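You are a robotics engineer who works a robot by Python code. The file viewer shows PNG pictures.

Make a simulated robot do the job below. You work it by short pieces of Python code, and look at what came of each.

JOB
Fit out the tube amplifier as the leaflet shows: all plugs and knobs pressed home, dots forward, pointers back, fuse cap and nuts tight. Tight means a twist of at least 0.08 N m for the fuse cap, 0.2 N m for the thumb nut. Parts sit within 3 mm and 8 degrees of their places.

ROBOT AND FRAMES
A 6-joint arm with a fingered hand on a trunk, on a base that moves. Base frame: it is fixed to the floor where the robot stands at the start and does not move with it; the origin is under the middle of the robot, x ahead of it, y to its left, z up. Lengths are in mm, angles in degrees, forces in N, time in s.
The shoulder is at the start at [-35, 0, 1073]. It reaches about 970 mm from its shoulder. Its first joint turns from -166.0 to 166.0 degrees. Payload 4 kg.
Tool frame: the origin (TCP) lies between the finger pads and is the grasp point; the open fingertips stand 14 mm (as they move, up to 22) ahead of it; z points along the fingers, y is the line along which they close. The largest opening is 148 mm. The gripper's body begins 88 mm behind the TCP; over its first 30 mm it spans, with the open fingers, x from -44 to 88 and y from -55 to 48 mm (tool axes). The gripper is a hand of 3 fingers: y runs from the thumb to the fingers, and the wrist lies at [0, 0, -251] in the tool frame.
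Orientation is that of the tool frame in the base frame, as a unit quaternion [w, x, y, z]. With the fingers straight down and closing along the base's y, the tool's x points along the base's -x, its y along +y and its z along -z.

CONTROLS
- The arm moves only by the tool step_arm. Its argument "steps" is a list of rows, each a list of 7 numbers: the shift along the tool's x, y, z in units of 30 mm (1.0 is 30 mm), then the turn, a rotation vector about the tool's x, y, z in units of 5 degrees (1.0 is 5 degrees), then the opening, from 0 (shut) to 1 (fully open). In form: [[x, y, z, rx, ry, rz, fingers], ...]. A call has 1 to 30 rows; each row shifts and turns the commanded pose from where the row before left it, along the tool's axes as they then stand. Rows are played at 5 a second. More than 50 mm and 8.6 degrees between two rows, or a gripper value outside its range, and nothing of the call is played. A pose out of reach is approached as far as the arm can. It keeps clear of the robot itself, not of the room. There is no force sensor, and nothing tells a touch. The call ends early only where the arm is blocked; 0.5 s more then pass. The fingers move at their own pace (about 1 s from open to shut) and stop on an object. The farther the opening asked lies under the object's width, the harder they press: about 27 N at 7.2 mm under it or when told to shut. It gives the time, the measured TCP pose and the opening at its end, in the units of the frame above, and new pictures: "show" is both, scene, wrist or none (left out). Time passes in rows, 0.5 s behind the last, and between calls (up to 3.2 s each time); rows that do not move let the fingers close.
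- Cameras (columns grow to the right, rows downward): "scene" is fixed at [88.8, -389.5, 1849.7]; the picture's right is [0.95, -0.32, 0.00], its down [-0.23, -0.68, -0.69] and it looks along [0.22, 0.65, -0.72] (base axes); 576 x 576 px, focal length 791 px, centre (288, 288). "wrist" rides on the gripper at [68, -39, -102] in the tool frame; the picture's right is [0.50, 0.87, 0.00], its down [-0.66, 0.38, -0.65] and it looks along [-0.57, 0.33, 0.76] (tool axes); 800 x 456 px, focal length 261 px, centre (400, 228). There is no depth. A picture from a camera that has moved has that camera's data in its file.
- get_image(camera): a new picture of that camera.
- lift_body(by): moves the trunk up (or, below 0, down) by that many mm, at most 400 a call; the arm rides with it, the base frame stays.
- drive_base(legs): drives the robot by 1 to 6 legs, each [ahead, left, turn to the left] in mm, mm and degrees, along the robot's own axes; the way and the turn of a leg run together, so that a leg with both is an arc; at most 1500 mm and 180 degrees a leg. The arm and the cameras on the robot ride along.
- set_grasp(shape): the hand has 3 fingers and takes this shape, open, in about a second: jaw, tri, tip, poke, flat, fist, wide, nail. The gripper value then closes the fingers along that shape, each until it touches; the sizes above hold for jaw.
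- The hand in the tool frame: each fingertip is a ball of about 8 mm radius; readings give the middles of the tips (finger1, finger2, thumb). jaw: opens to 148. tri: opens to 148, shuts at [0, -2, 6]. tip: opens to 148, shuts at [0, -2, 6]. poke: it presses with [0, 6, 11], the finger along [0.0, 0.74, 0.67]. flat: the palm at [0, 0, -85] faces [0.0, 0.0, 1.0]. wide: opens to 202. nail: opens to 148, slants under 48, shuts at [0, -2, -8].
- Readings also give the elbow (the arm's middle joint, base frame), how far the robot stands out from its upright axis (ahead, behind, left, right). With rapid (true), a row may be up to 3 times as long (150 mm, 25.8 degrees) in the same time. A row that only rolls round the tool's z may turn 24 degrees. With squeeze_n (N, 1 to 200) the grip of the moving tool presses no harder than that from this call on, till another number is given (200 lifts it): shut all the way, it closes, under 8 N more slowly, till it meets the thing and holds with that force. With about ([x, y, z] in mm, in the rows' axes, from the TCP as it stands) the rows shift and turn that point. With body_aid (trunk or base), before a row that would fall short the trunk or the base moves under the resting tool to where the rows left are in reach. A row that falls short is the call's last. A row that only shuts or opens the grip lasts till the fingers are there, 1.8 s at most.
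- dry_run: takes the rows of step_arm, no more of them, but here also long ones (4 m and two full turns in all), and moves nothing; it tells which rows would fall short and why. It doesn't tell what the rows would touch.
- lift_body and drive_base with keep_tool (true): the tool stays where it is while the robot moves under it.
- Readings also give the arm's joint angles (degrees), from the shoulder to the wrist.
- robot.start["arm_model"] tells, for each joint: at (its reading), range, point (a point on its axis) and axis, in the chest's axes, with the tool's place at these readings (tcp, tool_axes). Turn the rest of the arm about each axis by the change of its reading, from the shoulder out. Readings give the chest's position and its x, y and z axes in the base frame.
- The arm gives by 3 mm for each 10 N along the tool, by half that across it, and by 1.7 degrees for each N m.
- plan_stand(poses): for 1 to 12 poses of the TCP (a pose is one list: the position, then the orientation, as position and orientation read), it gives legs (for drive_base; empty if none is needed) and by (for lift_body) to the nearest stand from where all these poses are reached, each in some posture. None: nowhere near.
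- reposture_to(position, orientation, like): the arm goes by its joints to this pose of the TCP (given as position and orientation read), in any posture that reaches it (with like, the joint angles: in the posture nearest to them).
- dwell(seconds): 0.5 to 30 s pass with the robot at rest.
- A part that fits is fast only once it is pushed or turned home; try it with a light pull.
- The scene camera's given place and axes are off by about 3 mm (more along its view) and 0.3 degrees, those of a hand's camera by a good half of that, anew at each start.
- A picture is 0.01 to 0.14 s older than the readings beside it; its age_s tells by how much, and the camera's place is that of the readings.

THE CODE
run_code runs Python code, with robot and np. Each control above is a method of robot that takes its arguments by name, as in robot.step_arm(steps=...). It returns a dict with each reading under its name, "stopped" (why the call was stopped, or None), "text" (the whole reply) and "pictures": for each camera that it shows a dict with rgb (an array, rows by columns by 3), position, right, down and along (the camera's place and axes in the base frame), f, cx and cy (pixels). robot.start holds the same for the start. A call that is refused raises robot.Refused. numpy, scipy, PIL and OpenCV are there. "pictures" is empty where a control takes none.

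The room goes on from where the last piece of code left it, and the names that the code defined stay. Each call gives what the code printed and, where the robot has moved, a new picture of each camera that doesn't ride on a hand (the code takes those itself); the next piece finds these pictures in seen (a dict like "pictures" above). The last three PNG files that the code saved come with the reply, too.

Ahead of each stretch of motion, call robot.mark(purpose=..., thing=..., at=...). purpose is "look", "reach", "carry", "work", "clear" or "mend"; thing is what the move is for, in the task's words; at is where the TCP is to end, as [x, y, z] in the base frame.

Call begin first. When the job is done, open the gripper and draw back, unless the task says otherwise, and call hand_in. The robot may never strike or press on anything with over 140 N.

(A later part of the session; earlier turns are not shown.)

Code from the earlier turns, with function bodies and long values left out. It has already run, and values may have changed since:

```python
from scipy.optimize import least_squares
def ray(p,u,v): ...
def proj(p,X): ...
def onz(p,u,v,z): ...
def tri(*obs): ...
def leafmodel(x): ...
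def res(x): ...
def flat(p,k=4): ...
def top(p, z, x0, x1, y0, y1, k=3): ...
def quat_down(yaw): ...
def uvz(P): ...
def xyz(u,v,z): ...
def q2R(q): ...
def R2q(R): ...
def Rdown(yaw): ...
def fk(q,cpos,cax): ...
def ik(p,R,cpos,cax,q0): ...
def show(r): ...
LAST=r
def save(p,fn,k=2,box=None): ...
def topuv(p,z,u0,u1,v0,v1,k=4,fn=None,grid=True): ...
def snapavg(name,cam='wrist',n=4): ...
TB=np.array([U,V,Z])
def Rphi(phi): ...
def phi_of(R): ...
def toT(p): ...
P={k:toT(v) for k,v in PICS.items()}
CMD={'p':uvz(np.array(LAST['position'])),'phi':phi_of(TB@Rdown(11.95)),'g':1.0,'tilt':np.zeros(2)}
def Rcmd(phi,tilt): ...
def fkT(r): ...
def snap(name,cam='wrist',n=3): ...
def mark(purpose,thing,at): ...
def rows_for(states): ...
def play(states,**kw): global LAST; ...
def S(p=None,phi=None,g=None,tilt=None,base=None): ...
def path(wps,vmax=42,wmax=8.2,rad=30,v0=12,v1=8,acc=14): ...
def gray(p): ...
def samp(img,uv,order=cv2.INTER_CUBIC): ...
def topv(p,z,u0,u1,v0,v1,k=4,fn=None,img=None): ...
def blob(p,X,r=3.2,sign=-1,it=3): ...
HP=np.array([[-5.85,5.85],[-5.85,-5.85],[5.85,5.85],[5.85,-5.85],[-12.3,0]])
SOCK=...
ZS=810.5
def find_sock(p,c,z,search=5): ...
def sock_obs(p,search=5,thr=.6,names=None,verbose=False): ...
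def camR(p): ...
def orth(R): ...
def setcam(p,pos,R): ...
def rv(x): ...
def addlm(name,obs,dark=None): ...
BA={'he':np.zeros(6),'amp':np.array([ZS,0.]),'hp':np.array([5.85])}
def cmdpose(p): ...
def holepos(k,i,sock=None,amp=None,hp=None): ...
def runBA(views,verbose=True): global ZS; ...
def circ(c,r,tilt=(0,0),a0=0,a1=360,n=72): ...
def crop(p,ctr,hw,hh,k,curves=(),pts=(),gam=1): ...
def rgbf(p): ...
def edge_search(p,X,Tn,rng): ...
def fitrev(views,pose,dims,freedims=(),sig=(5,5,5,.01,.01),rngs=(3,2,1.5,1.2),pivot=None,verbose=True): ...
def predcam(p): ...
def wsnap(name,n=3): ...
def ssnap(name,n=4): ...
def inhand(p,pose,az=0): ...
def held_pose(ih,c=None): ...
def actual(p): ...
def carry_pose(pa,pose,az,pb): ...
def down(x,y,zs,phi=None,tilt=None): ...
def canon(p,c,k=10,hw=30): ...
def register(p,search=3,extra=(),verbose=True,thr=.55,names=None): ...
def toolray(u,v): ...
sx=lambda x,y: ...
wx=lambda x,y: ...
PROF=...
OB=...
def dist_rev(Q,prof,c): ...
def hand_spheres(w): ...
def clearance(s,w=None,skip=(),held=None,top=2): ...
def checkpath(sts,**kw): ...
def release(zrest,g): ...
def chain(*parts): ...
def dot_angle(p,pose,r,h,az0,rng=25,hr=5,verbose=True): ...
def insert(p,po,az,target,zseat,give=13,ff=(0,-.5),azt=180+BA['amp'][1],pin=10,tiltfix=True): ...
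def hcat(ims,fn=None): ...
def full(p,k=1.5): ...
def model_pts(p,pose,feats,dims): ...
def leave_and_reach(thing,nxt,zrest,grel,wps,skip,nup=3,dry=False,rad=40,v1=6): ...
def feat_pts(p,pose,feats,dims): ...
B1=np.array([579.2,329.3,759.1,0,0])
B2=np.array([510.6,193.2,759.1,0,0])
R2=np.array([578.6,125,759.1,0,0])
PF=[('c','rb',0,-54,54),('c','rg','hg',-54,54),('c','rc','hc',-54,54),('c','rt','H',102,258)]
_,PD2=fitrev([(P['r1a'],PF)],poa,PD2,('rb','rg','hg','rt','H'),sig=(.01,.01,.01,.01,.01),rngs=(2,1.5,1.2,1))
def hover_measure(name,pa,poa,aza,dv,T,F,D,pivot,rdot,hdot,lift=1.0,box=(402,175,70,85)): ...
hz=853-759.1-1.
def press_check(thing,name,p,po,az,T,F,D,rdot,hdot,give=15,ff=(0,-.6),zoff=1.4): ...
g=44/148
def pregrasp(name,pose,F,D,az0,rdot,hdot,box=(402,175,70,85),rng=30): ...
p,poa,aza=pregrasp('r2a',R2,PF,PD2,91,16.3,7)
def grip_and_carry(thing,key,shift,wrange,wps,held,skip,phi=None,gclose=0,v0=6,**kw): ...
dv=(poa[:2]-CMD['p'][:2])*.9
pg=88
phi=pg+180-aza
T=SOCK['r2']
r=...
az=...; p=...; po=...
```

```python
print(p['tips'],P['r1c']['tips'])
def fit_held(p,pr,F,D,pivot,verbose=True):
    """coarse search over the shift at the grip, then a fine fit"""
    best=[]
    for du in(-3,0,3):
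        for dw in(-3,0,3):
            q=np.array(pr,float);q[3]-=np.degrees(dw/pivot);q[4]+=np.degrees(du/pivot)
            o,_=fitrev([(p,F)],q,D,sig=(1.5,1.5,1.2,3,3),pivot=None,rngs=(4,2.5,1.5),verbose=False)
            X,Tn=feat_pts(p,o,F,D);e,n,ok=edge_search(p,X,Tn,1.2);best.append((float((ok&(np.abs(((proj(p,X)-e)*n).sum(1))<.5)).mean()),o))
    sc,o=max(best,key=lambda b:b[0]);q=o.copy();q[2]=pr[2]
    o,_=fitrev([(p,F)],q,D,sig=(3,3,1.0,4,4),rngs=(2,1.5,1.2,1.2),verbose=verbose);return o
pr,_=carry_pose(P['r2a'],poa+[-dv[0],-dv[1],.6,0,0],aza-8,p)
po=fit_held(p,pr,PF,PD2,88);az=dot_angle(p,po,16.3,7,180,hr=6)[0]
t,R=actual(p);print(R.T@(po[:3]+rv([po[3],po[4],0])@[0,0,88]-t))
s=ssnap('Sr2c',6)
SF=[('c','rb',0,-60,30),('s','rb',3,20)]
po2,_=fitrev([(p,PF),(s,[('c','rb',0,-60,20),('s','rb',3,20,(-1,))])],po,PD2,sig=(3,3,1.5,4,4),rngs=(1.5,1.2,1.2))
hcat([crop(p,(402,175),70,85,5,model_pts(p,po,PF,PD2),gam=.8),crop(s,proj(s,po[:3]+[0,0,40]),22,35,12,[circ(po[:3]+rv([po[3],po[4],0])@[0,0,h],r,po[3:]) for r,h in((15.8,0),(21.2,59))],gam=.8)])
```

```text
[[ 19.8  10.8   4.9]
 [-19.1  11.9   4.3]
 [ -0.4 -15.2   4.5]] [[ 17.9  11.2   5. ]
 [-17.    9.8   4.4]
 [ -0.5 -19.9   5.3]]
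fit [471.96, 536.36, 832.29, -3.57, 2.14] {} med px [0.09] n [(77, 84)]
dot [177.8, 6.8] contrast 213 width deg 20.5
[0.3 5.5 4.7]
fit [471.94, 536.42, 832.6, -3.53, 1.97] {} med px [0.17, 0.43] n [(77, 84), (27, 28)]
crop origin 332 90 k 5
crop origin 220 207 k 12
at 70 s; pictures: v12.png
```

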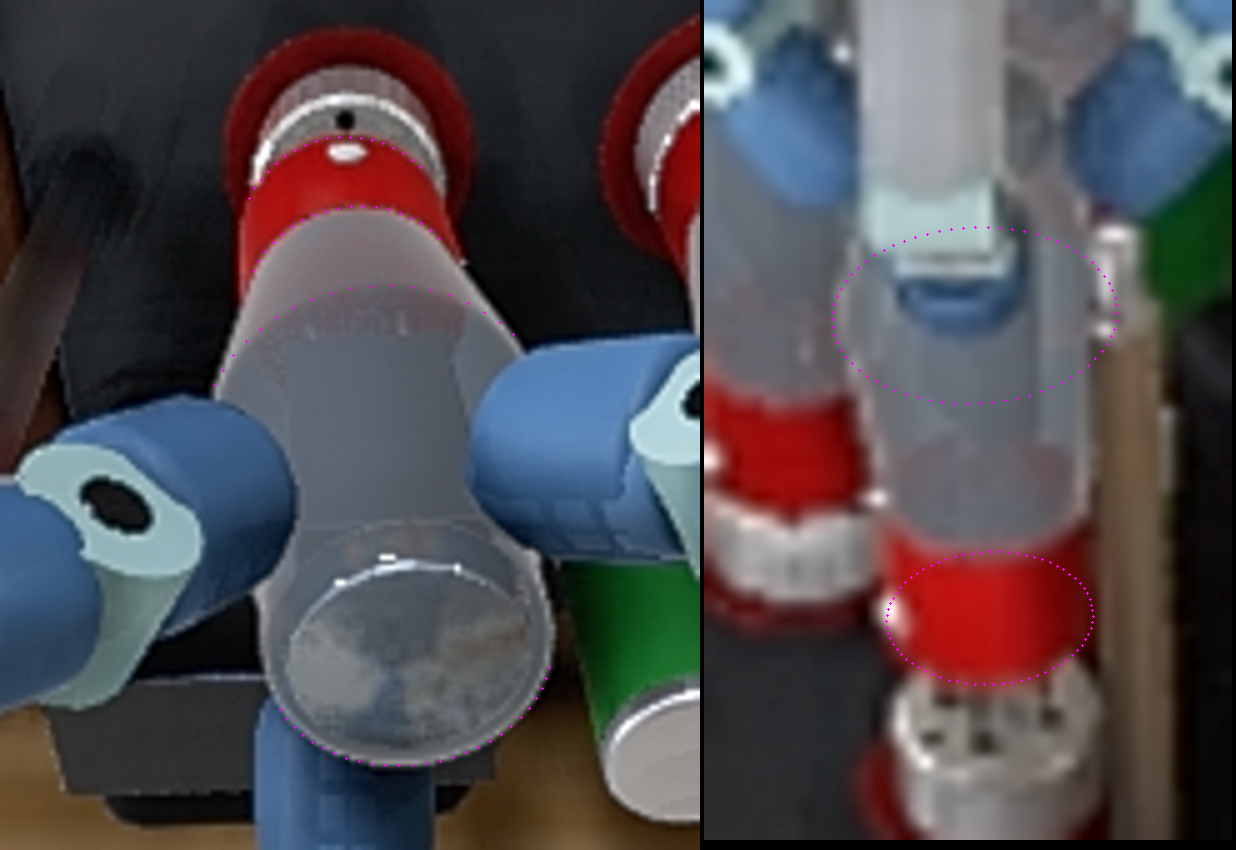

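```python
def aligned_state(p,po,az,target,z,azt=None,tilt_gain=1):
    """commanded state that puts the held part upright at (target,z)"""
    azt=180+BA['amp'][1] if azt is None else azt
    t,R=cmdpose(p);Rt=rv([po[3],po[4],0]);dphi=((azt-az+180)%360-180) if az is not None else 0
    M=rv([0,0,dphi])@rv([-po[3]*tilt_gain,-po[4]*tilt_gain,0]);R2=M@R
    t2=np.r_[target,z]+M@(t-po[:3])
    zz=-R2[:,2];tilt=np.degrees([-np.arcsin(zz[1]),np.arcsin(zz[0])]);ph=phi_of(rv([tilt[0],tilt[1],0]).T@R2);ph+=360*round((CMD['phi']-ph)/360)
    return S(t2,ph,None,tilt)
a=aligned_state(p,po,az,T,ZS+1.4+15);print(a,clearance(S(a['p']-[0,0,16],base=a),w=40))
mid={k:(CMD[k]+a[k])/2 for k in a}
play([mid,a,a])
pa=p;p=wsnap('r2c');register(p)
pr,_=carry_pose(pa,po,az,p);po,_=fitrev([(p,PF)],pr,PD2,sig=(1,1,1,2,2),rngs=(2,1.5,1.2));az=dot_angle(p,po,16.3,7,180,hr=6)[0];print(T)
```

```text
{'p': array([470.4, 531.6, 920.6]), 'phi': 179.19335430031094, 'g': 0.0, 'tilt': array([ 3.6, -2. ])} [(9.0, 'postR'), (17.5, 'r1')]
t 70.6 cmd [470.4 531.6 920.6] 179.2 read-cmd [ 0.7 -0.3  0.9] rot [-0.24, 0.03, 0.28] w 28.6 q [-20.4, 16.3, 0.0, 110.9, -1.1, 40.6, -39.0] chestz 1077.0
reg n 16 d [-0.76, -0.47, -0.75, -0.02, 0.05, 0.06] rms 0.12
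fit [472.26, 536.24, 827.64, -0.0, 0.09] {} med px [0.1] n [(79, 84)]
dot [179.9, 7.1] contrast 215 width deg 20.5
[472.8 536.9]
at 71 s; pictures: scene
```

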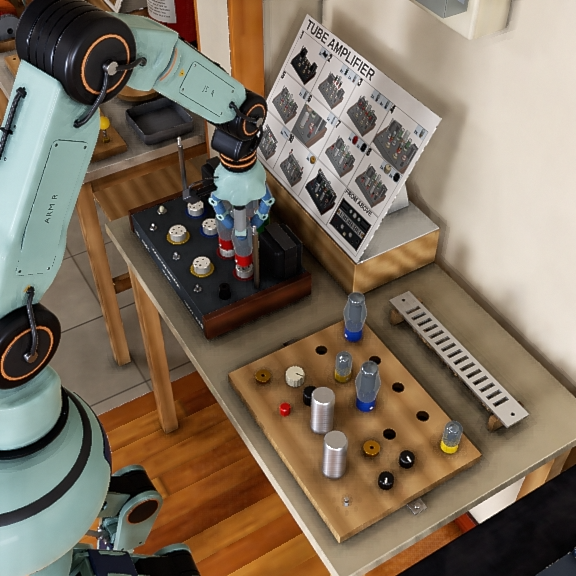

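```python
p,zact=press_check('second red tube','r2d',p,po,az,T,PF,PD2,16.3,7);print(p['tips'])
```

```text
corr [0.55, 0.67] -0.0 seat cmd z 906.1
t 72.6 cmd [470.9 531.6 891.1] 179.2 read-cmd [-0.6 -0.8 13.6] rot [0.11, -0.34, 0.07] w 30.0 q [-20.2, 18.1, 0.0, 111.5, -0.9, 37.9, -39.3] chestz 1078.0
reg n 16 d [-1.04, -0.58, 12.92, 0.29, -0.41, -0.02] rms 0.1
hand z 904.0 rigid seat at 905.3
fit [472.61, 536.95, 813.87, 0.07, -0.07] {} med px [0.1] n [(80, 84)]
dot [179.9, 7.2] contrast 203 width deg 19.5
crop origin 228 246 k 13
[[ 20.7  11.5   3.8]
 [-19.1  11.9   4.3]
 [  0.2 -14.1   2.9]]
at 73 s; pictures: scene, v13.png
```

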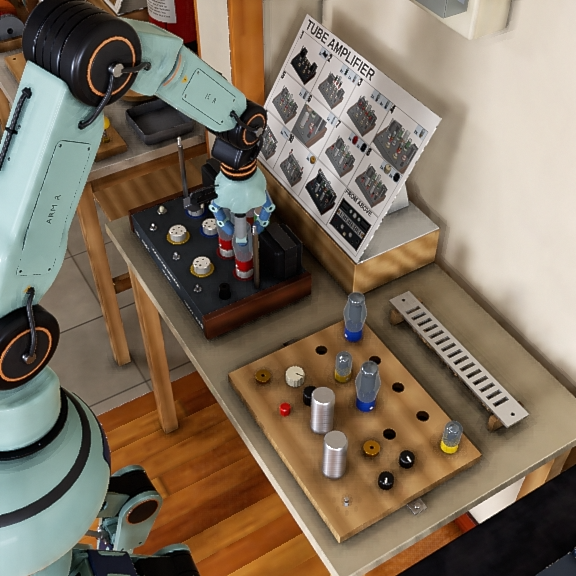

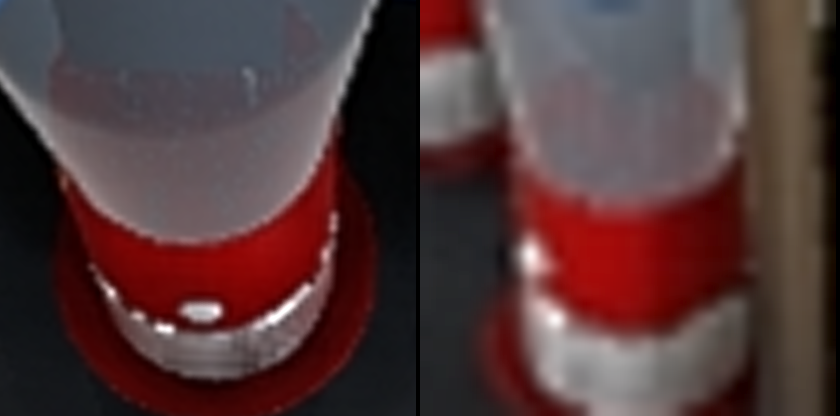

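```python
OB['r2']=('power',*SOCK['r2'],ZS+1.4)
def qfor(s,q0=None):
    q,e=ik(TB.T@s['p'],TB.T@Rcmd(s['phi'],s['tilt']),LAST['chest position'],LAST['chest axes'],q0 or [10,30,0,95,0,45,-70-(s['phi']-178)]);return q,round(e,1)
Z0=np.zeros(2)
for ph in(245,252,259): print(ph,qfor(S([*B2[:2],853],ph,tilt=Z0)),clearance(S([*B2[:2],853],ph,44/148,Z0),skip=['b2']),clearance(S([*SOCK['b2'],906],ph-92,42/148,Z0)))
g=43/148;B2[:2]=510.8,193.6;x,y=CMD['p'][:2]
go=leave_and_reach('second red tube','first blue tube',905,46/148,lambda:[S([x+2,y+4,950]),S([x+2,y+4,990],182,tilt=Z0),S([490,440,985],200,g,Z0),S([*B2[:2],930],254,g,Z0),S([*B2[:2],853],254,g,Z0)],['r2'],rad=35)
p,poa,aza=pregrasp('b2a',B2,PF,PD2,272,16.3,7)
hcat([crop(p,(402,175),70,85,4,model_pts(p,poa,PF,PD2),gam=.8)])
```

```text
245 (array([  19.4,   29.4,    0. ,  101.1,    4.8,   40.5, -148.4]), np.float64(0.0)) [(20.0, 'can1'), (39.0, 'y1')] [(12.1, 'or'), (34.7, 'g2')]
252 (array([  19.4,   29.4,    0. ,  101.1,    4.8,   40.5, -155.4]), np.float64(0.0)) [(21.5, 'can1'), (37.3, 'y1')] [(13.0, 'or'), (30.5, 'r1')]
259 (array([  19.4,   29.4,    0. ,  101.1,    4.8,   40.5, -162.4]), np.float64(0.0)) [(24.0, 'can1'), (36.1, 'y1')] [(15.1, 'or'), (25.3, 'r1')]
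rows 18 clear [('b2', (6.2, [511.0, 194.0, 853.0])), ('postR', (6.3, [471.0, 532.0, 893.0])), ('r1', (16.3, [471.0, 532.0, 905.0]))]
t 74.2 cmd [470.9 531.6 905. ] 179.2 read-cmd [-0.  -1.5  0.7] rot [0.08, -0.09, -0.03] w 46.7 q [-20.1, 17.9, 0.0, 111.4, -0.9, 38.4, -39.3] chestz 1076.8
t 77.6 cmd [510.8 193.6 853. ] 254.0 read-cmd [ 1.4 -1.3  0.2] rot [-0.25, 0.05, -0.0] w 43.6 q [19.4, 29.4, 0.0, 101.0, 4.7, 40.5, -157.4] chestz 1076.8
fit [510.71, 195.25, 759.1, -0.0, -0.0] {} med px [0.19] n [(75, 84)]
dot [269.6, 7.1] contrast 197 width deg 20.0
crop origin 332 90 k 4
at 78 s; pictures: scene, v14.png
```

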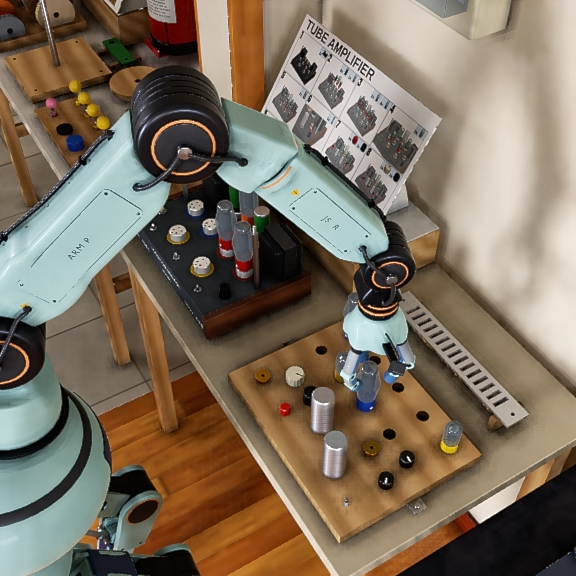

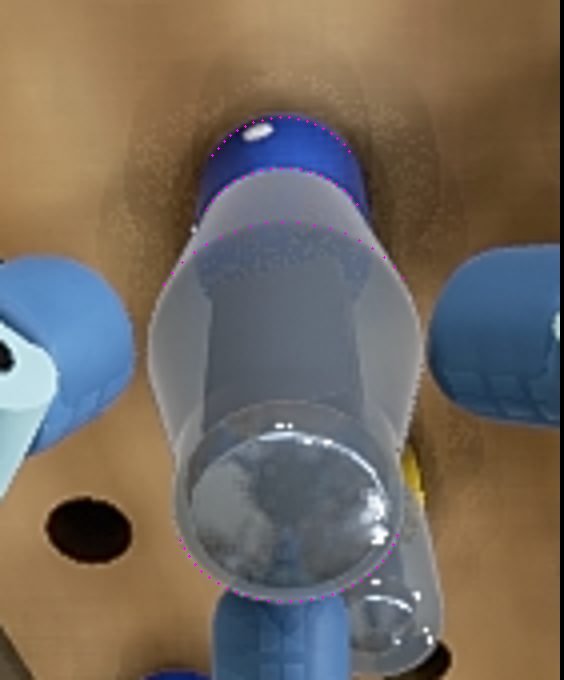

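```python
def grip_and_carry(thing,key,shift,wnarrow,wrange,wps,held,skip,phi=None,gclose=0,v0=6,**kw):
    a=S(CMD['p']+[shift[0],shift[1],0],phi,g=wnarrow/148)
    r=play([a,a,S(g=gclose,base=a)],**kw);print(r['fingertips'])
    if not wrange[0]<r['width']<wrange[1]: print('odd width');return None
    OB.pop(key,None);st_=path(wps(),rad=35,v0=v0);c=checkpath(st_,w=r['width'],held=held,skip=['board']+skip)
    if c<3: print('not played');return None
    mark('carry',thing,st_[-1]['p']);play(st_);return st_
def hover_measure(name,pa,poa,aza,dv,T,F,D,pivot,rdot,hdot,lift=.8,box=(402,175,70,85),wide=False):
    p=wsnap(name);register(p)
    pr,az=carry_pose(P[pa],poa+[-dv[0],-dv[1],lift,0,0],aza,p);print('prior',np.round(pr,2).tolist(),round(az,1),'target',T)
    po=fit_held(p,pr,F,D,pivot);d=dot_angle(p,po,rdot,hdot,az,hr=6) if rdot else [None]
    t,R=actual(p);print('axis at grip, tool frame',np.round(R.T@(po[:3]+rv([po[3],po[4],0])@[0,0,pivot]-t),2).tolist(),'tips mean',p['tips'].mean(0))
    hcat([crop(p,box[:2],box[2],box[3],4,model_pts(p,po,F,D),[np.r_[T+h,ZS] for h in HP] if rdot else [],gam=.8)]+([full(p,1.2)] if wide else []));return p,po,d[0]
dv=(poa[:2]-CMD['p'][:2])*.8;phi=254+180-aza;T=SOCK['b2']
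r=grip_and_carry('first blue tube','b2',dv,36,(25,35),lambda:[S([*CMD['p'][:2],975],250),S([520,400,1065],205),S([490,620,1065],phi),S([*T,1030],phi),S([*T,ZS+1.4+hz+18],phi)],(hz+13,20),['s_b2'])
if r: p,po,az=hover_measure('b2c','b2a',poa,aza,dv,T,PF,PD2,88,16.3,7)
```

```text
t 78.9 cmd [510.7 194.9 853. ] 254.0 read-cmd [-0.3 -1.4 -0.1] rot [-0.28, 0.16, -0.0] w 32.5 q [19.3, 29.3, 0.0, 101.3, 4.6, 40.3, -157.2] chestz 1076.8
[[17.1, 9.7, 4.3], [-18.0, 11.0, 4.5], [0.3, -20.9, 4.5]]
rows 20 clear [('deck', (23.1, [473.0, 675.0, 924.0])), ('postR', (25.1, [508.0, 491.0, 1065.0])), ('can1', (26.5, [511.0, 195.0, 856.0]))]
t 83.4 cmd [473.  674.8 924. ] 164.4 read-cmd [-0.3  0.3 -1.6] rot [0.04, -0.16, 0.05] w 32.7 q [-36.6, 27.3, 0.0, 92.7, -7.4, 52.4, -4.4] chestz 1076.8
reg n 12 d [-0.0, -0.28, 0.18, 0.0, 0.0, -0.0] rms 0.09
prior [473.34, 674.53, 831.08, 0.0, 0.0] 180.0 target [473.  674.8]
fit [473.79, 674.56, 831.25, 1.08, -0.18] {} med px [0.1] n [(79, 84)]
dot [180.8, 7.2] contrast 211 width deg 19.0
axis at grip, tool frame [-1.49, -0.75, 4.94] tips mean [-0.2 -0.4  4.4]
crop origin 332 90 k 4
at 83 s; pictures: scene, v15.png
```

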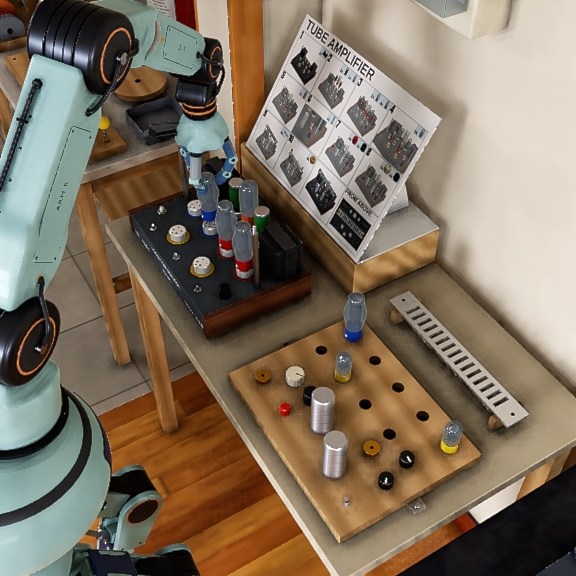

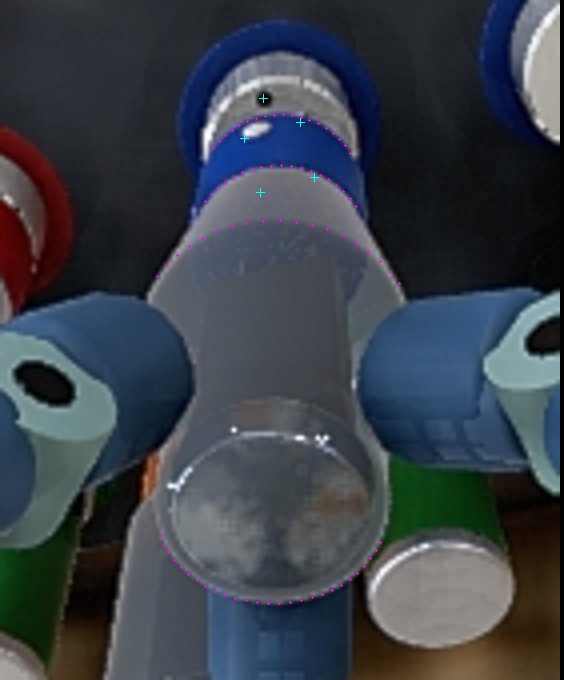

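```python
def insert(p,po,az,target,zseat,give=15,ff=(0,-.4),azt=None,hs0=(12,8.5,5,1.5),step=3.5):
    a=aligned_state(p,po,az,target,zseat,azt);drop=po[2]-zseat;zs=a['p'][2]
    hs=[drop-1.5,drop-3.5]+[h for h in hs0 if h<drop-5]+[-h for h in np.arange(2.5,give-1,step)]+[-give]
    print('corr',np.round(a['p'][:2]-CMD['p'][:2],2).tolist(),round(a['phi']-CMD['phi'],1),np.round(a['tilt'],2).tolist(),'seat cmd z',round(zs,1))
    return [S(a['p']+[ff[0]*max(0,-h)/13,ff[1]*max(0,-h)/13,h],base=a) for h in hs],zs
p,zact=press_check('first blue tube','b2d',p,po,az,T,PF,PD2,16.3,7,ff=(.3,-.3))
```

```text
corr [-0.46, 1.97] -0.9 [-1.07, 0.19] seat cmd z 905.8
t 85.8 cmd [472.9 676.4 890.8] 163.5 read-cmd [ 1.  -1.5 13.5] rot [0.14, -0.46, -0.03] w 34.1 q [-36.9, 29.8, 0.0, 92.2, -8.7, 51.0, -2.0] chestz 1077.6
reg n 12 d [1.04, -0.2, 13.62, 0.32, -0.13, -0.13] rms 0.11
hand z 904.4 rigid seat at 906.0
fit [473.08, 674.74, 813.45, 0.16, 0.74] {} med px [0.08] n [(82, 84)]
dot [179.6, 8.4] contrast 221 width deg 19.5
crop origin 194 203 k 13
at 86 s; pictures: scene, v16.png
```

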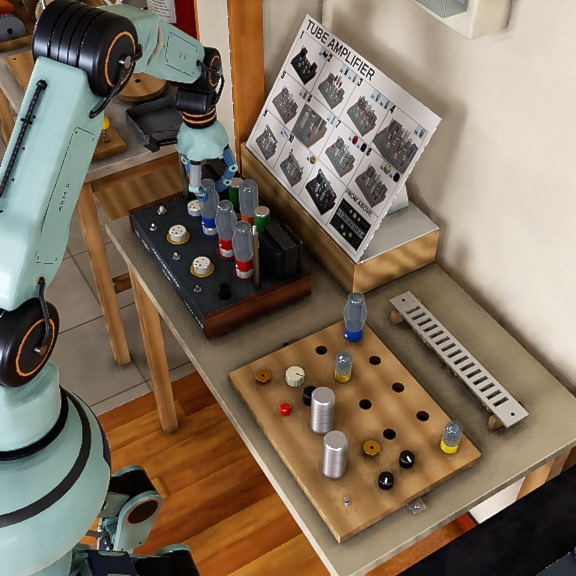

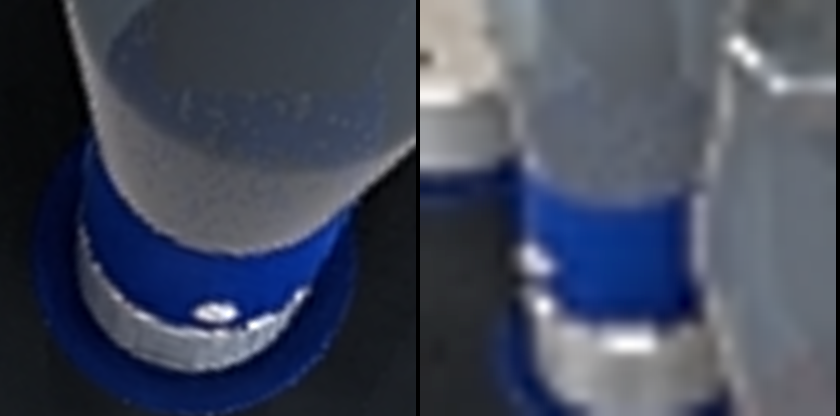

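```python
OB['b2']=('power',*SOCK['b2'],ZS+1.4)
for ph in(176,180,184,188): print(ph,clearance(S([*SOCK['b1'],906],ph,41/148,Z0)))
g=43/148;B1[:2]=580.3,329.6;x,y=CMD['p'][:2]
go=leave_and_reach('first blue tube','second blue tube',905.5,43/148,lambda:[S([x,y-1,975],164,tilt=Z0),S([535,520,980],171,g,Z0),S([570,380,960],177,g,Z0),S([*B1[:2],935],177,g,Z0),S([*B1[:2],853],177,g,Z0)],['b2'],rad=40)
p,poa,aza=pregrasp('b1a',B1,PF,PD2,174,16.3,7)
```

```text
176 [(4.8, 'postL'), (14.0, 'b2')]
180 [(7.9, 'postL'), (11.2, 'b2')]
184 [(8.5, 'b2'), (10.9, 'postL')]
188 [(6.1, 'b2'), (13.6, 'postL')]
rows 18 clear [('b1', (5.5, [580.0, 330.0, 853.0])), ('or', (14.6, [473.0, 676.0, 906.0])), ('r1', (29.3, [473.0, 676.0, 906.0]))]
t 87.2 cmd [472.9 676.4 905.5] 163.5 read-cmd [ 0.6 -1.1 -0.2] rot [0.05, -0.14, -0.14] w 40.5 q [-36.9, 29.5, 0.0, 92.3, -8.6, 51.3, -2.1] chestz 1078.9
t 90.7 cmd [580.3 329.6 853. ] 177.0 read-cmd [ 1.2 -2.2 -1.5] rot [0.32, -0.13, 0.04] w 43.2 q [3.6, 33.6, 0.0, 91.5, 1.1, 45.1, -62.0] chestz 1078.9
fit [579.13, 330.71, 759.1, 0.0, 0.0] {} med px [0.42] n [(75, 84)]
dot [181.0, 5.1] contrast 200 width deg 19.0
at 91 s; pictures: scene
```

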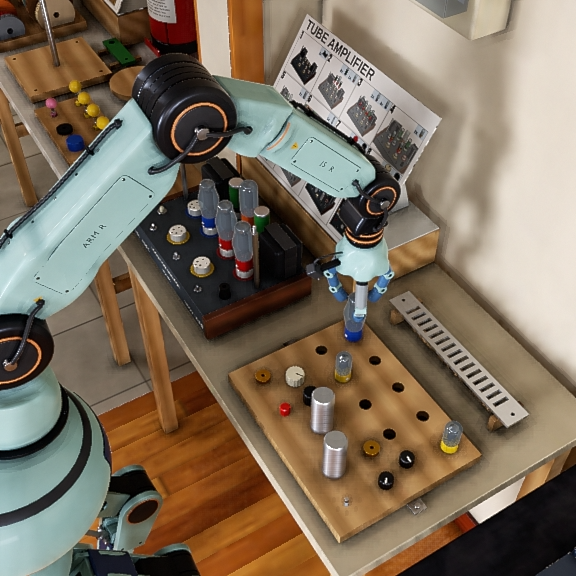

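```python
q1,_=fitrev([(p,PF)],poa,PD2,sig=(5,5,3,.01,.01));dot_angle(p,q1,16.3,7,178,hr=6)
q2,_=fitrev([(p,PF)],poa,PD2,sig=(5,5,.01,2,2));dot_angle(p,q2,16.3,7,178,hr=6)
hcat([crop(p,(402,175),70,85,4,model_pts(p,poa,PF,PD2),gam=.8)])
```

```text
fit [578.51, 330.75, 760.26, 0.0, 0.0] {} med px [0.18] n [(74, 84)]
dot [181.1, 5.9] contrast 200 width deg 19.0
fit [578.21, 330.19, 759.1, -0.37, 0.9] {} med px [0.18] n [(79, 84)]
dot [179.2, 7.4] contrast 200 width deg 19.0
crop origin 332 90 k 4
at 91 s; pictures: v17.png
```

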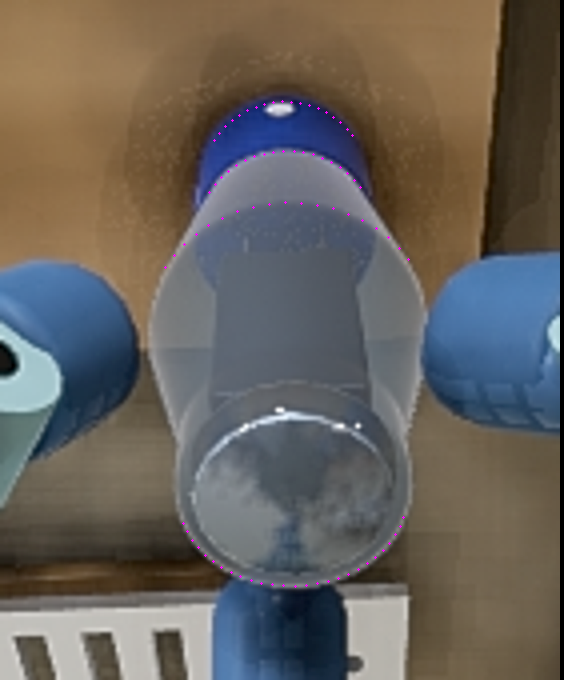

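```python
poa=np.array([578.7,330.6,759.9,0,0]);aza=180.2
dv=np.array([-1.2,1.0]);pg=182;phi=pg+180-aza;T=SOCK['b1']
r=grip_and_carry('second blue tube','b1',dv,36,(25,35),lambda:[S([*CMD['p'][:2],975]),S([545,480,1055],phi),S([490,690,1055],phi),S([*T,1030],phi),S([*T,ZS+1.4+hz+18],phi)],(hz+13,20),['s_b1'],phi=pg)
if r: p,po,az=hover_measure('b1c','b1a',poa,aza-5,dv,T,PF,PD2,88,16.3,7,wide=True)
```

```text
t 92.1 cmd [579.1 330.6 853. ] 182.0 read-cmd [ 1.9 -2.   0. ] rot [-0.04, -0.11, 0.26] w 34.3 q [3.3, 33.4, 0.0, 91.7, 0.7, 45.2, -66.5] chestz 1078.9
[[17.2, 9.8, 4.1], [-17.4, 10.2, 4.1], [-0.1, -22.2, 4.7]]
rows 18 clear [('postL', (9.1, [473.0, 741.0, 924.0])), ('b2', (18.9, [473.0, 741.0, 924.0])), ('trL2', (19.7, [473.0, 741.0, 946.0]))]
t 96.2 cmd [473.3 740.8 924. ] 181.8 read-cmd [ 0.4  0.3 -0.2] rot [-0.21, 0.08, -0.11] w 33.7 q [-41.9, 33.7, 0.0, 81.9, -7.8, 57.5, -16.6] chestz 1078.9
reg n 8 d [0.18, -0.52, 0.16, -0.01, -0.01, -0.16] rms 0.11
prior [473.09, 740.22, 831.86, -0.01, -0.01] 179.8 target [473.3 740.8]
fit [473.24, 739.7, 830.79, 0.78, 0.2] {} med px [0.12] n [(78, 84)]
dot [178.8, 6.8] contrast 226 width deg 20.0
axis at grip, tool frame [-0.9, -1.53, 5.37] tips mean [-0.  -1.1  4.3]
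crop origin 332 90 k 4
at 96 s; pictures: scene, v18.png
```

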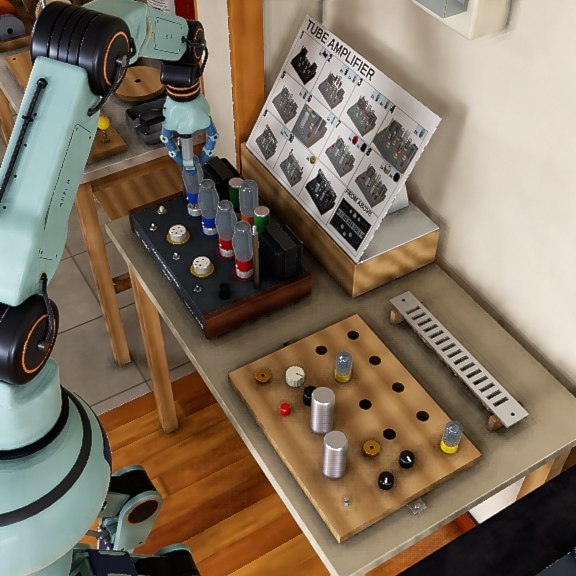

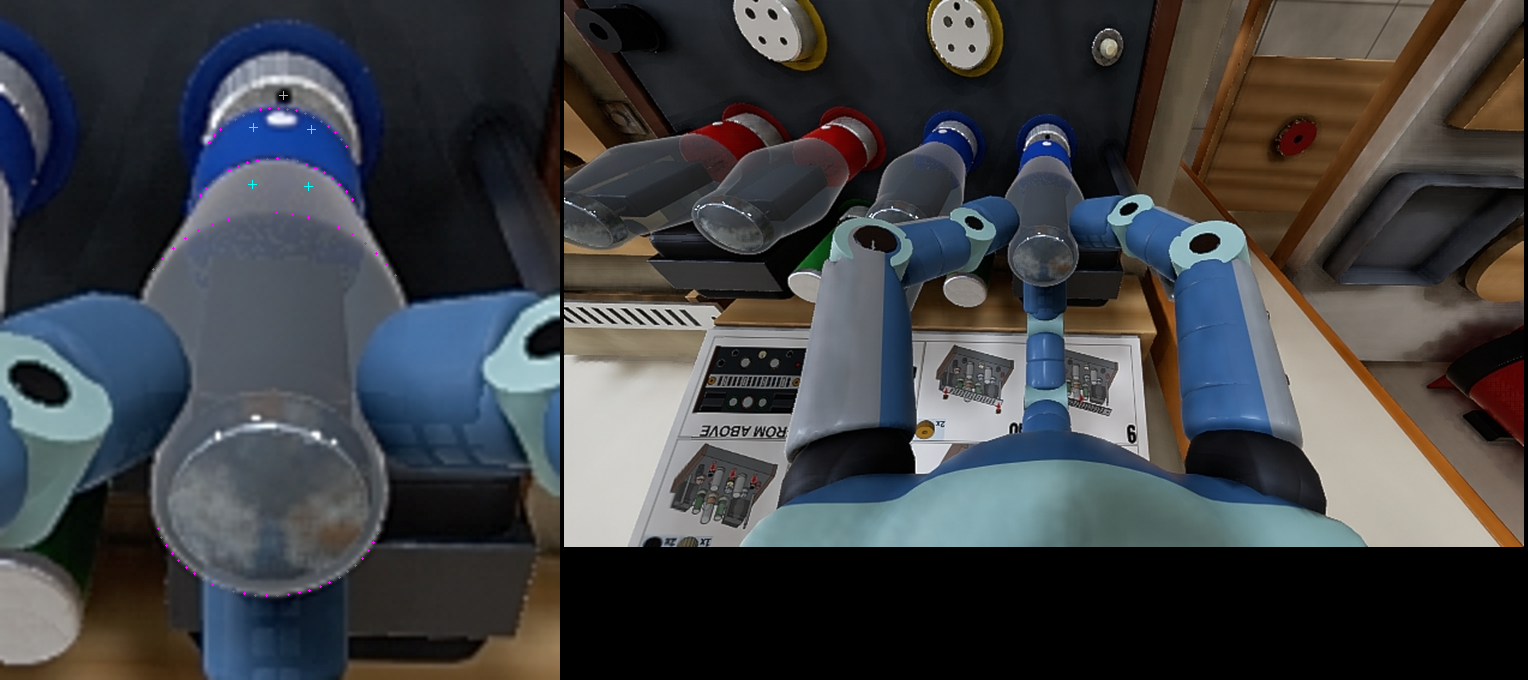

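```python
p,zact=press_check('second blue tube','b1d',p,po,az,T,PF,PD2,16.3,7,ff=(0,-.3))
OB['b1']=('power',*SOCK['b1'],ZS+1.4)
YD={'rb':13,'r':12.5,'rg':12.5,'hg':20,'rt':11,'H':50}
YF=[('c','rb',0,-54,54),('c','rg','hg',-54,54),('s','r',24,44),('c','rt','H',120,240)]
s=ssnap('Sy',6)
Y1,YD=fitrev([(s,YF),(P['W0'],YF)],[511,261.5,759.1,0,0],YD,tuple(YD),sig=(2,2,.01,.01,.01),rngs=(3,2,1.5,1.2))
Y2,YD_=fitrev([(s,YF),(P['g2h'],YF)],[578.2,57.1,759.1,0,0],YD,tuple(YD),sig=(2,2,.01,.01,.01),rngs=(3,2,1.5,1.2))
dot_angle(s,Y1,13.3,6,270);dot_angle(P['g2h'],Y2,13.3,6,90);
hcat([crop(q,proj(q,Y[:3]+[0,0,28]),a,b,k,model_pts(q,Y,YF,YD),gam=.8) for q,Y,a,b,k in((s,Y1,14,20,14),(P['W0'],Y1,18,22,13),(P['g2h'],Y2,22,32,9),(P['r2a'],Y2,40,50,6))])
```

```text
corr [-0.31, 2.36] 1.0 [-0.78, -0.22] seat cmd z 906.3
t 98.6 cmd [473.  742.8 891.3] 182.8 read-cmd [ 0.2 -0.4 13.2] rot [0.01, -0.24, -0.11] w 34.9 q [-42.1, 35.7, 0.0, 81.8, -8.8, 55.8, -16.6] chestz 1078.4
reg n 4 d [0.86, 0.07, 13.52, 0.06, -0.06, -0.02] rms 0.1
hand z 904.8 rigid seat at 906.4
fit [473.27, 740.86, 813.0, -0.15, 0.33] {} med px [0.09] n [(81, 84)]
dot [180.9, 7.1] contrast 227 width deg 20.5
crop origin 179 185 k 13
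fit [511.11, 261.58, 759.1, 0.0, 0.0] {'rb': 13.15, 'r': 14.03, 'rg': 11.79, 'hg': 12.86, 'rt': 13.9, 'H': 50.99} med px [0.21, 0.14] n [(87, 87), (85, 87)]
fit [578.61, 57.31, 759.1, 0.0, 0.0] {'rb': 13.61, 'r': 13.36, 'rg': 11.77, 'hg': 14.78, 'rt': 12.69, 'H': 52.43} med px [0.2, 0.28] n [(86, 87), (83, 87)]
dot [270.1, 6.7] contrast 90 width deg 32.0
dot [96.5, 9.3] contrast 149 width deg 12.5
crop origin 329 345 k 14
crop origin 317 160 k 13
crop origin 409 196 k 9
crop origin 375 178 k 6
at 99 s; pictures: scene, v19.png, v20.png
```

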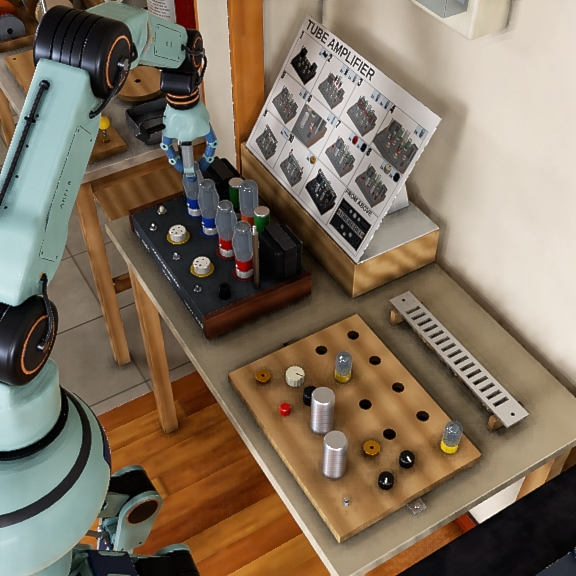

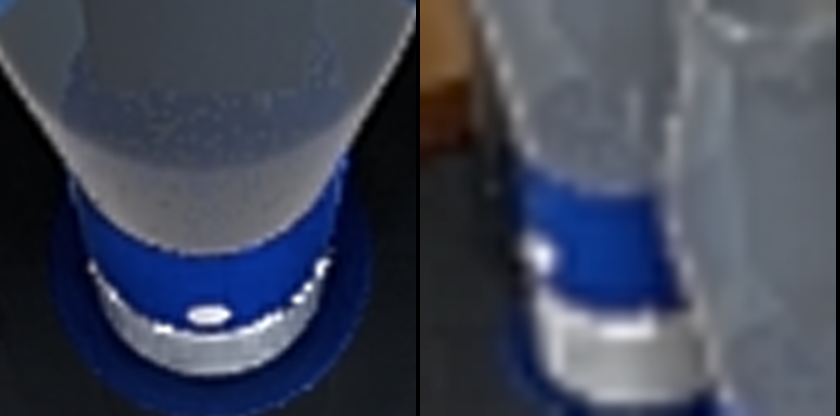

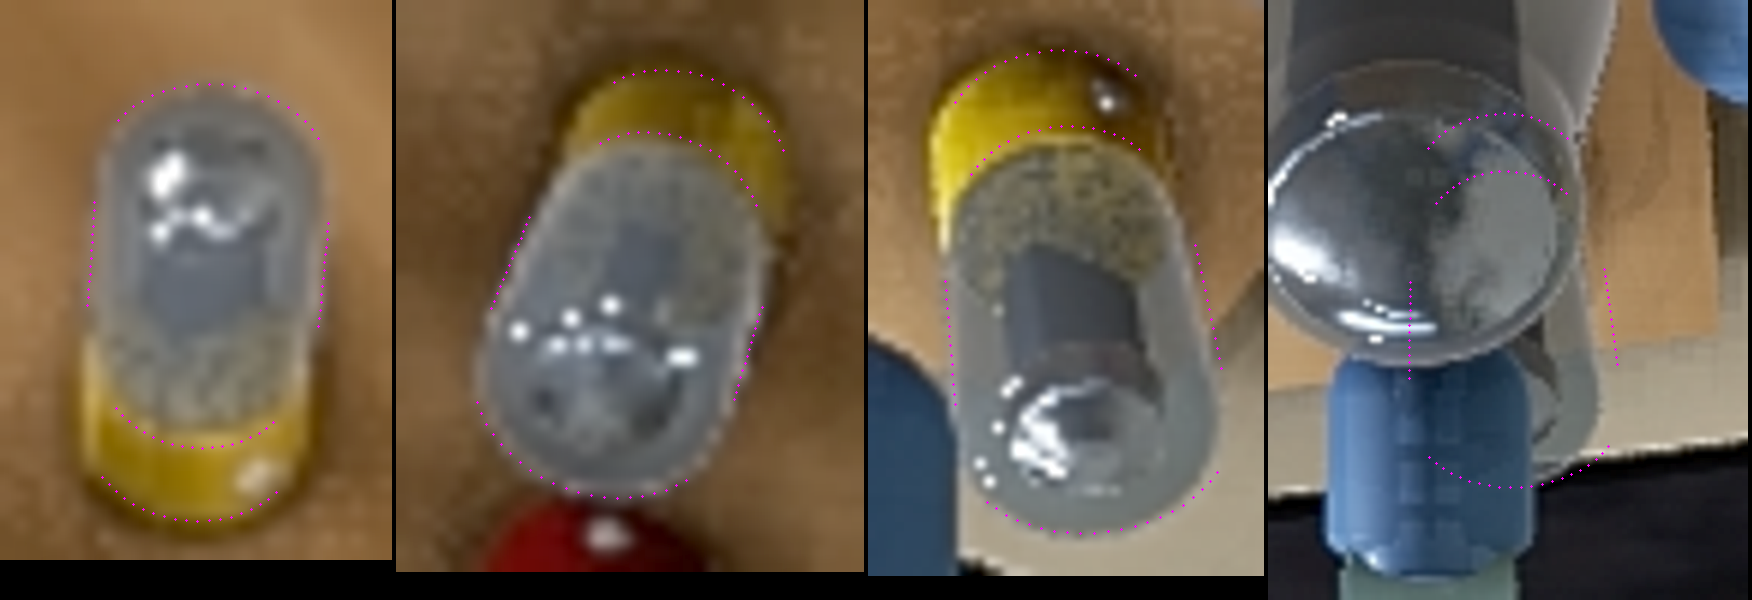

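```python
PROF['small']=[(14,0),(14,15),(13.2,16),(13.2,48),(9,56),(3,60)]
for k in('yR','yL'):
    print(k,[(ph,clearance(S([*SOCK[k],859],ph,38/148,Z0),top=1)[0]) for ph in range(110,251,10)])
print([(ph,clearance(S([511.1,261.6,805],ph,42/148,Z0),skip=['y1'],top=1)[0]) for ph in range(200,271,10)])
print([(ph,clearance(S([578.4,57.2,805],ph,42/148,Z0),skip=['y2'],top=1)[0]) for ph in range(40,160,10)])
```

```text
yR [(110, (8.7, 'r1')), (120, (10.2, 'r2')), (130, (4.2, 'r2')), (140, (1.3, 'r2')), (150, (2.8, 'r2')), (160, (6.8, 'r1')), (170, (-0.3, 'r1')), (180, (-7.9, 'r1')), (190, (-13.4, 'r1')), (200, (-12.5, 'r1')), (210, (-6.0, 'r1')), (220, (1.5, 'r1')), (230, (8.7, 'r1')), (240, (10.2, 'r2')), (250, (4.2, 'r2'))]
yL [(110, (4.4, 'b1')), (120, (10.5, 'b1')), (130, (8.1, 'b2')), (140, (0.9, 'b2')), (150, (-6.6, 'b2')), (160, (-12.9, 'b2')), (170, (-13.3, 'b2')), (180, (-7.5, 'b2')), (190, (0.0, 'b2')), (200, (7.2, 'b2')), (210, (2.5, 'b1')), (220, (1.3, 'b1')), (230, (4.4, 'b1')), (240, (10.5, 'b1')), (250, (8.1, 'b2'))]
[(200, (31.0, 'board')), (210, (31.0, 'board')), (220, (31.0, 'board')), (230, (28.6, 'fcap')), (240, (26.2, 'fcap')), (250, (25.4, 'fcap')), (260, (26.4, 'fcap')), (270, (23.8, 'can1'))]
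[(40, (31.0, 'board')), (50, (31.0, 'board')), (60, (31.0, 'board')), (70, (31.0, 'board')), (80, (31.0, 'board')), (90, (31.0, 'board')), (100, (31.0, 'board')), (110, (31.0, 'board')), (120, (31.0, 'board')), (130, (31.0, 'board')), (140, (31.0, 'board')), (150, (31.0, 'board'))]
at 99 s; pictures: none, as the robot has not moved
```

```python
g=41/148;Y1[:2]=511.1,262.0;x,y=CMD['p'][:2]
OB['y1']=('small',511.1,261.6,759);OB['y2']=('small',578.4,57.2,759)
go=leave_and_reach('second blue tube','first yellow tube',906,42/148,lambda:[S([x,y-1.5,985],183,tilt=Z0),S([490,470,985],215,g,Z0),S([*Y1[:2],890],250,g,Z0),S([*Y1[:2],805],250,g,Z0)],['b1'],rad=40)
p=wsnap('y1a')
YD={'rb':13.6,'r':13,'rg':12.5,'hg':17,'rt':12.3,'H':50.5}
YF=[('c','rb',0,-54,54),('c','rg','hg',-54,54),('c','rt','H',108,252)]
poa,YD=fitrev([(p,YF)],Y1,YD,('rg','hg','rt','H'),sig=(3,3,.01,.01,.01),rngs=(4,3,2,1.5,1.2));aza=dot_angle(p,poa,13.9,6.5,270)[0]
hcat([crop(p,(402,190),55,60,7,model_pts(p,poa,YF,YD),gam=.8)])
```

```text
rows 21 clear [('postL', (6.7, [473.0, 743.0, 893.0])), ('y1', (7.0, [511.0, 262.0, 814.0])), ('b2', (11.1, [473.0, 743.0, 906.0]))]
t 99.7 cmd [473.  742.8 906. ] 182.8 read-cmd [ 0.7 -0.5  0.5] rot [-0.13, 0.06, -0.0] w 40.1 q [-42.2, 35.4, 0.0, 81.9, -8.7, 56.2, -16.7] chestz 1079.1
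t 103.8 cmd [511.1 262.  805. ] 250.0 read-cmd [ 2.4 -0.4  0.3] rot [0.17, -0.19, -0.1] w 41.6 q [11.8, 32.4, 0.0, 105.3, 3.9, 32.8, -145.4] chestz 1079.1
fit [510.62, 262.17, 759.1, -0.0, 0.0] {'rg': 12.52, 'hg': 15.58, 'rt': 12.61, 'H': 52.34} med px [0.11] n [(57, 63)]
dot [268.7, 7.8] contrast 172 width deg 21.5
crop origin 347 130 k 7
at 104 s; pictures: scene, v21.png
```

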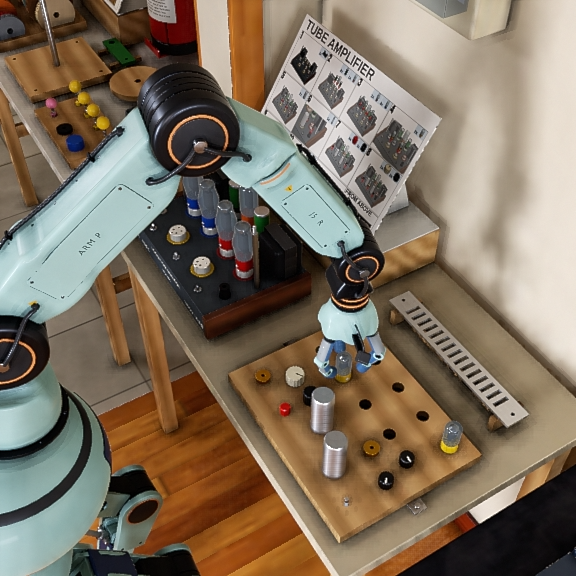

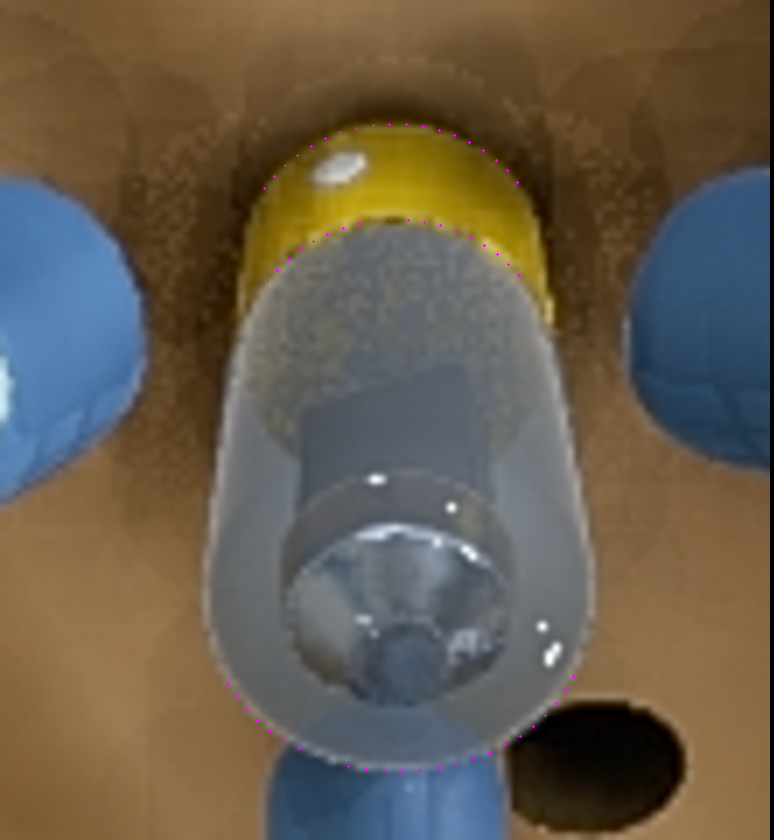

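```python
dv=(poa[:2]-CMD['p'][:2])*.8;phi=250+180-aza;T=SOCK['yR'];hzy=805-759.1-1
r=grip_and_carry('first yellow tube','y1',dv,32,(21,31),lambda:[S([*CMD['p'][:2],880],245),S([420,420,945],200),S([395,520,950],170),S([*T,945],phi),S([*T,ZS+1.4+hzy+19],phi)],(hzy+13,14),['s_yR'])
if r: p,po,az=hover_measure('y1c','y1a',poa,aza,dv,T,YF,YD,40,13.9,7.5,box=(402,180,60,70),wide=True)
```

```text
t 105.5 cmd [510.7 262.1 805. ] 250.0 read-cmd [ 2.9 -0.3  0.8] rot [0.17, -0.19, -0.1] w 22.4 q [11.7, 32.3, 0.0, 105.4, 3.9, 32.7, -145.3] chestz 1079.1
[[16.2, 9.8, 4.6], [-15.7, 9.3, 5.3], [-0.1, -17.0, 4.7]]
rows 16 clear [('r1', (9.9, [409.0, 587.0, 877.0])), ('r2', (13.0, [409.0, 587.0, 877.0])), ('postR', (21.6, [406.0, 477.0, 948.0]))]
t 109.2 cmd [408.9 587.  877. ] 161.3 read-cmd [ 0.3 -0.8 -0.3] rot [-0.16, -0.04, -0.21] w 22.8 q [-31.5, 19.7, 0.0, 116.0, -8.7, 36.4, -3.6] chestz 1079.1
reg n 4 d [0.36, 0.06, 0.46, 0.01, -0.03, -0.06] rms 0.08
prior [409.35, 587.2, 832.36, 0.01, -0.03] 179.9 target [408.9 587. ]
fit [409.75, 587.45, 832.5, -0.96, -0.37] {} med px [0.17] n [(62, 63)]
dot [182.3, 7.4] contrast 187 width deg 34.5
axis at grip, tool frame [0.64, 0.83, 4.97] tips mean [0.1 0.6 4.7]
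crop origin 342 110 k 4
at 109 s; pictures: scene, v22.png
```

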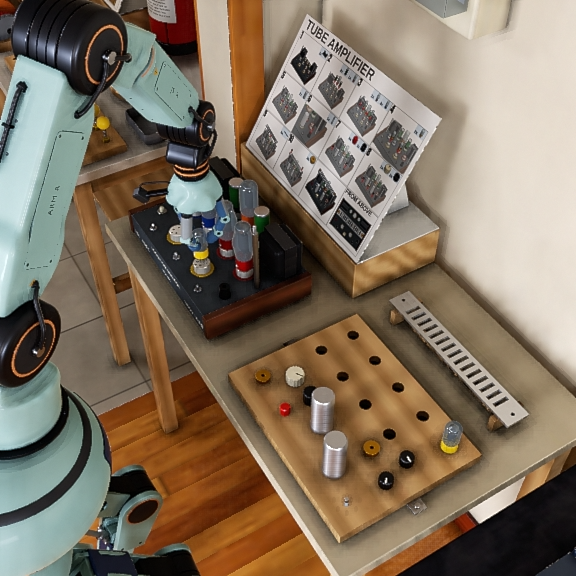

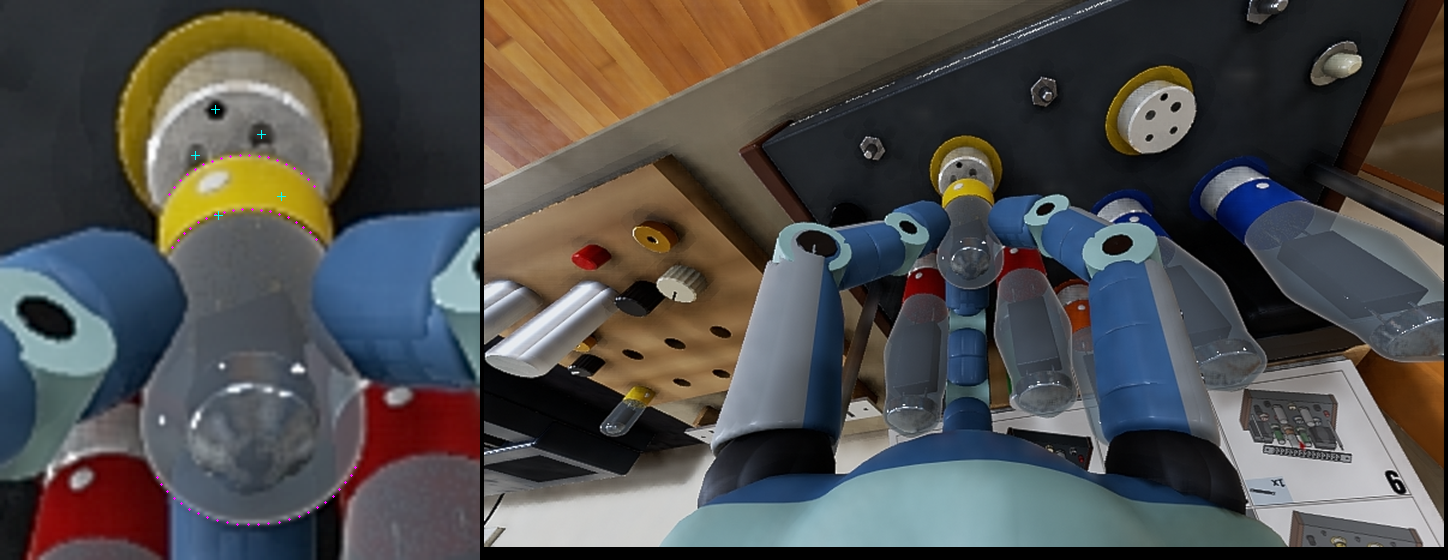

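```python
a1=dot_angle(p,po,13.9,7.5,180,rng=16,hr=3)[0]
def dot_px(p,pose,r,px):
    s=least_squares(lambda x:proj(p,np.array(pose[:3])+rv([pose[3],pose[4],0])@[r*np.cos(np.radians(x[0])),r*np.sin(np.radians(x[0])),x[1]])-px,[p['cmd']['phi']*1.,7.]);return s.x
a2=dot_px(p,po,13.9,np.array([342+212/4,110+182/4]));print(a2)
az=(a1+a2[0])/2
p,zact=press_check('first yellow tube','y1d',p,po,az,T,YF,YD,13.9,7.5,ff=(0,-.3))
```

```text
dot [181.8, 7.7] contrast 151 width deg 20.0
[181.9   7.9]
corr [-0.57, -1.15] -2.0 [0.98, 0.33] seat cmd z 857.6
t 111.5 cmd [408.4 585.5 842.6] 159.3 read-cmd [ 1.5 -0.7 14.1] rot [0.36, -0.34, -0.06] w 24.8 q [-30.4, 22.0, 0.0, 116.8, -7.1, 32.5, -3.9] chestz 1078.0
reg n 4 d [0.08, 0.66, 14.45, 0.1, -0.41, -0.41] rms 0.1
hand z 857.0 rigid seat at 858.1
fit [408.93, 587.04, 812.92, 0.02, 0.85] {} med px [0.07] n [(61, 63)]
dot [180.5, 7.7] contrast 186 width deg 22.0
crop origin 185 242 k 13
at 112 s; pictures: scene, v23.png
```

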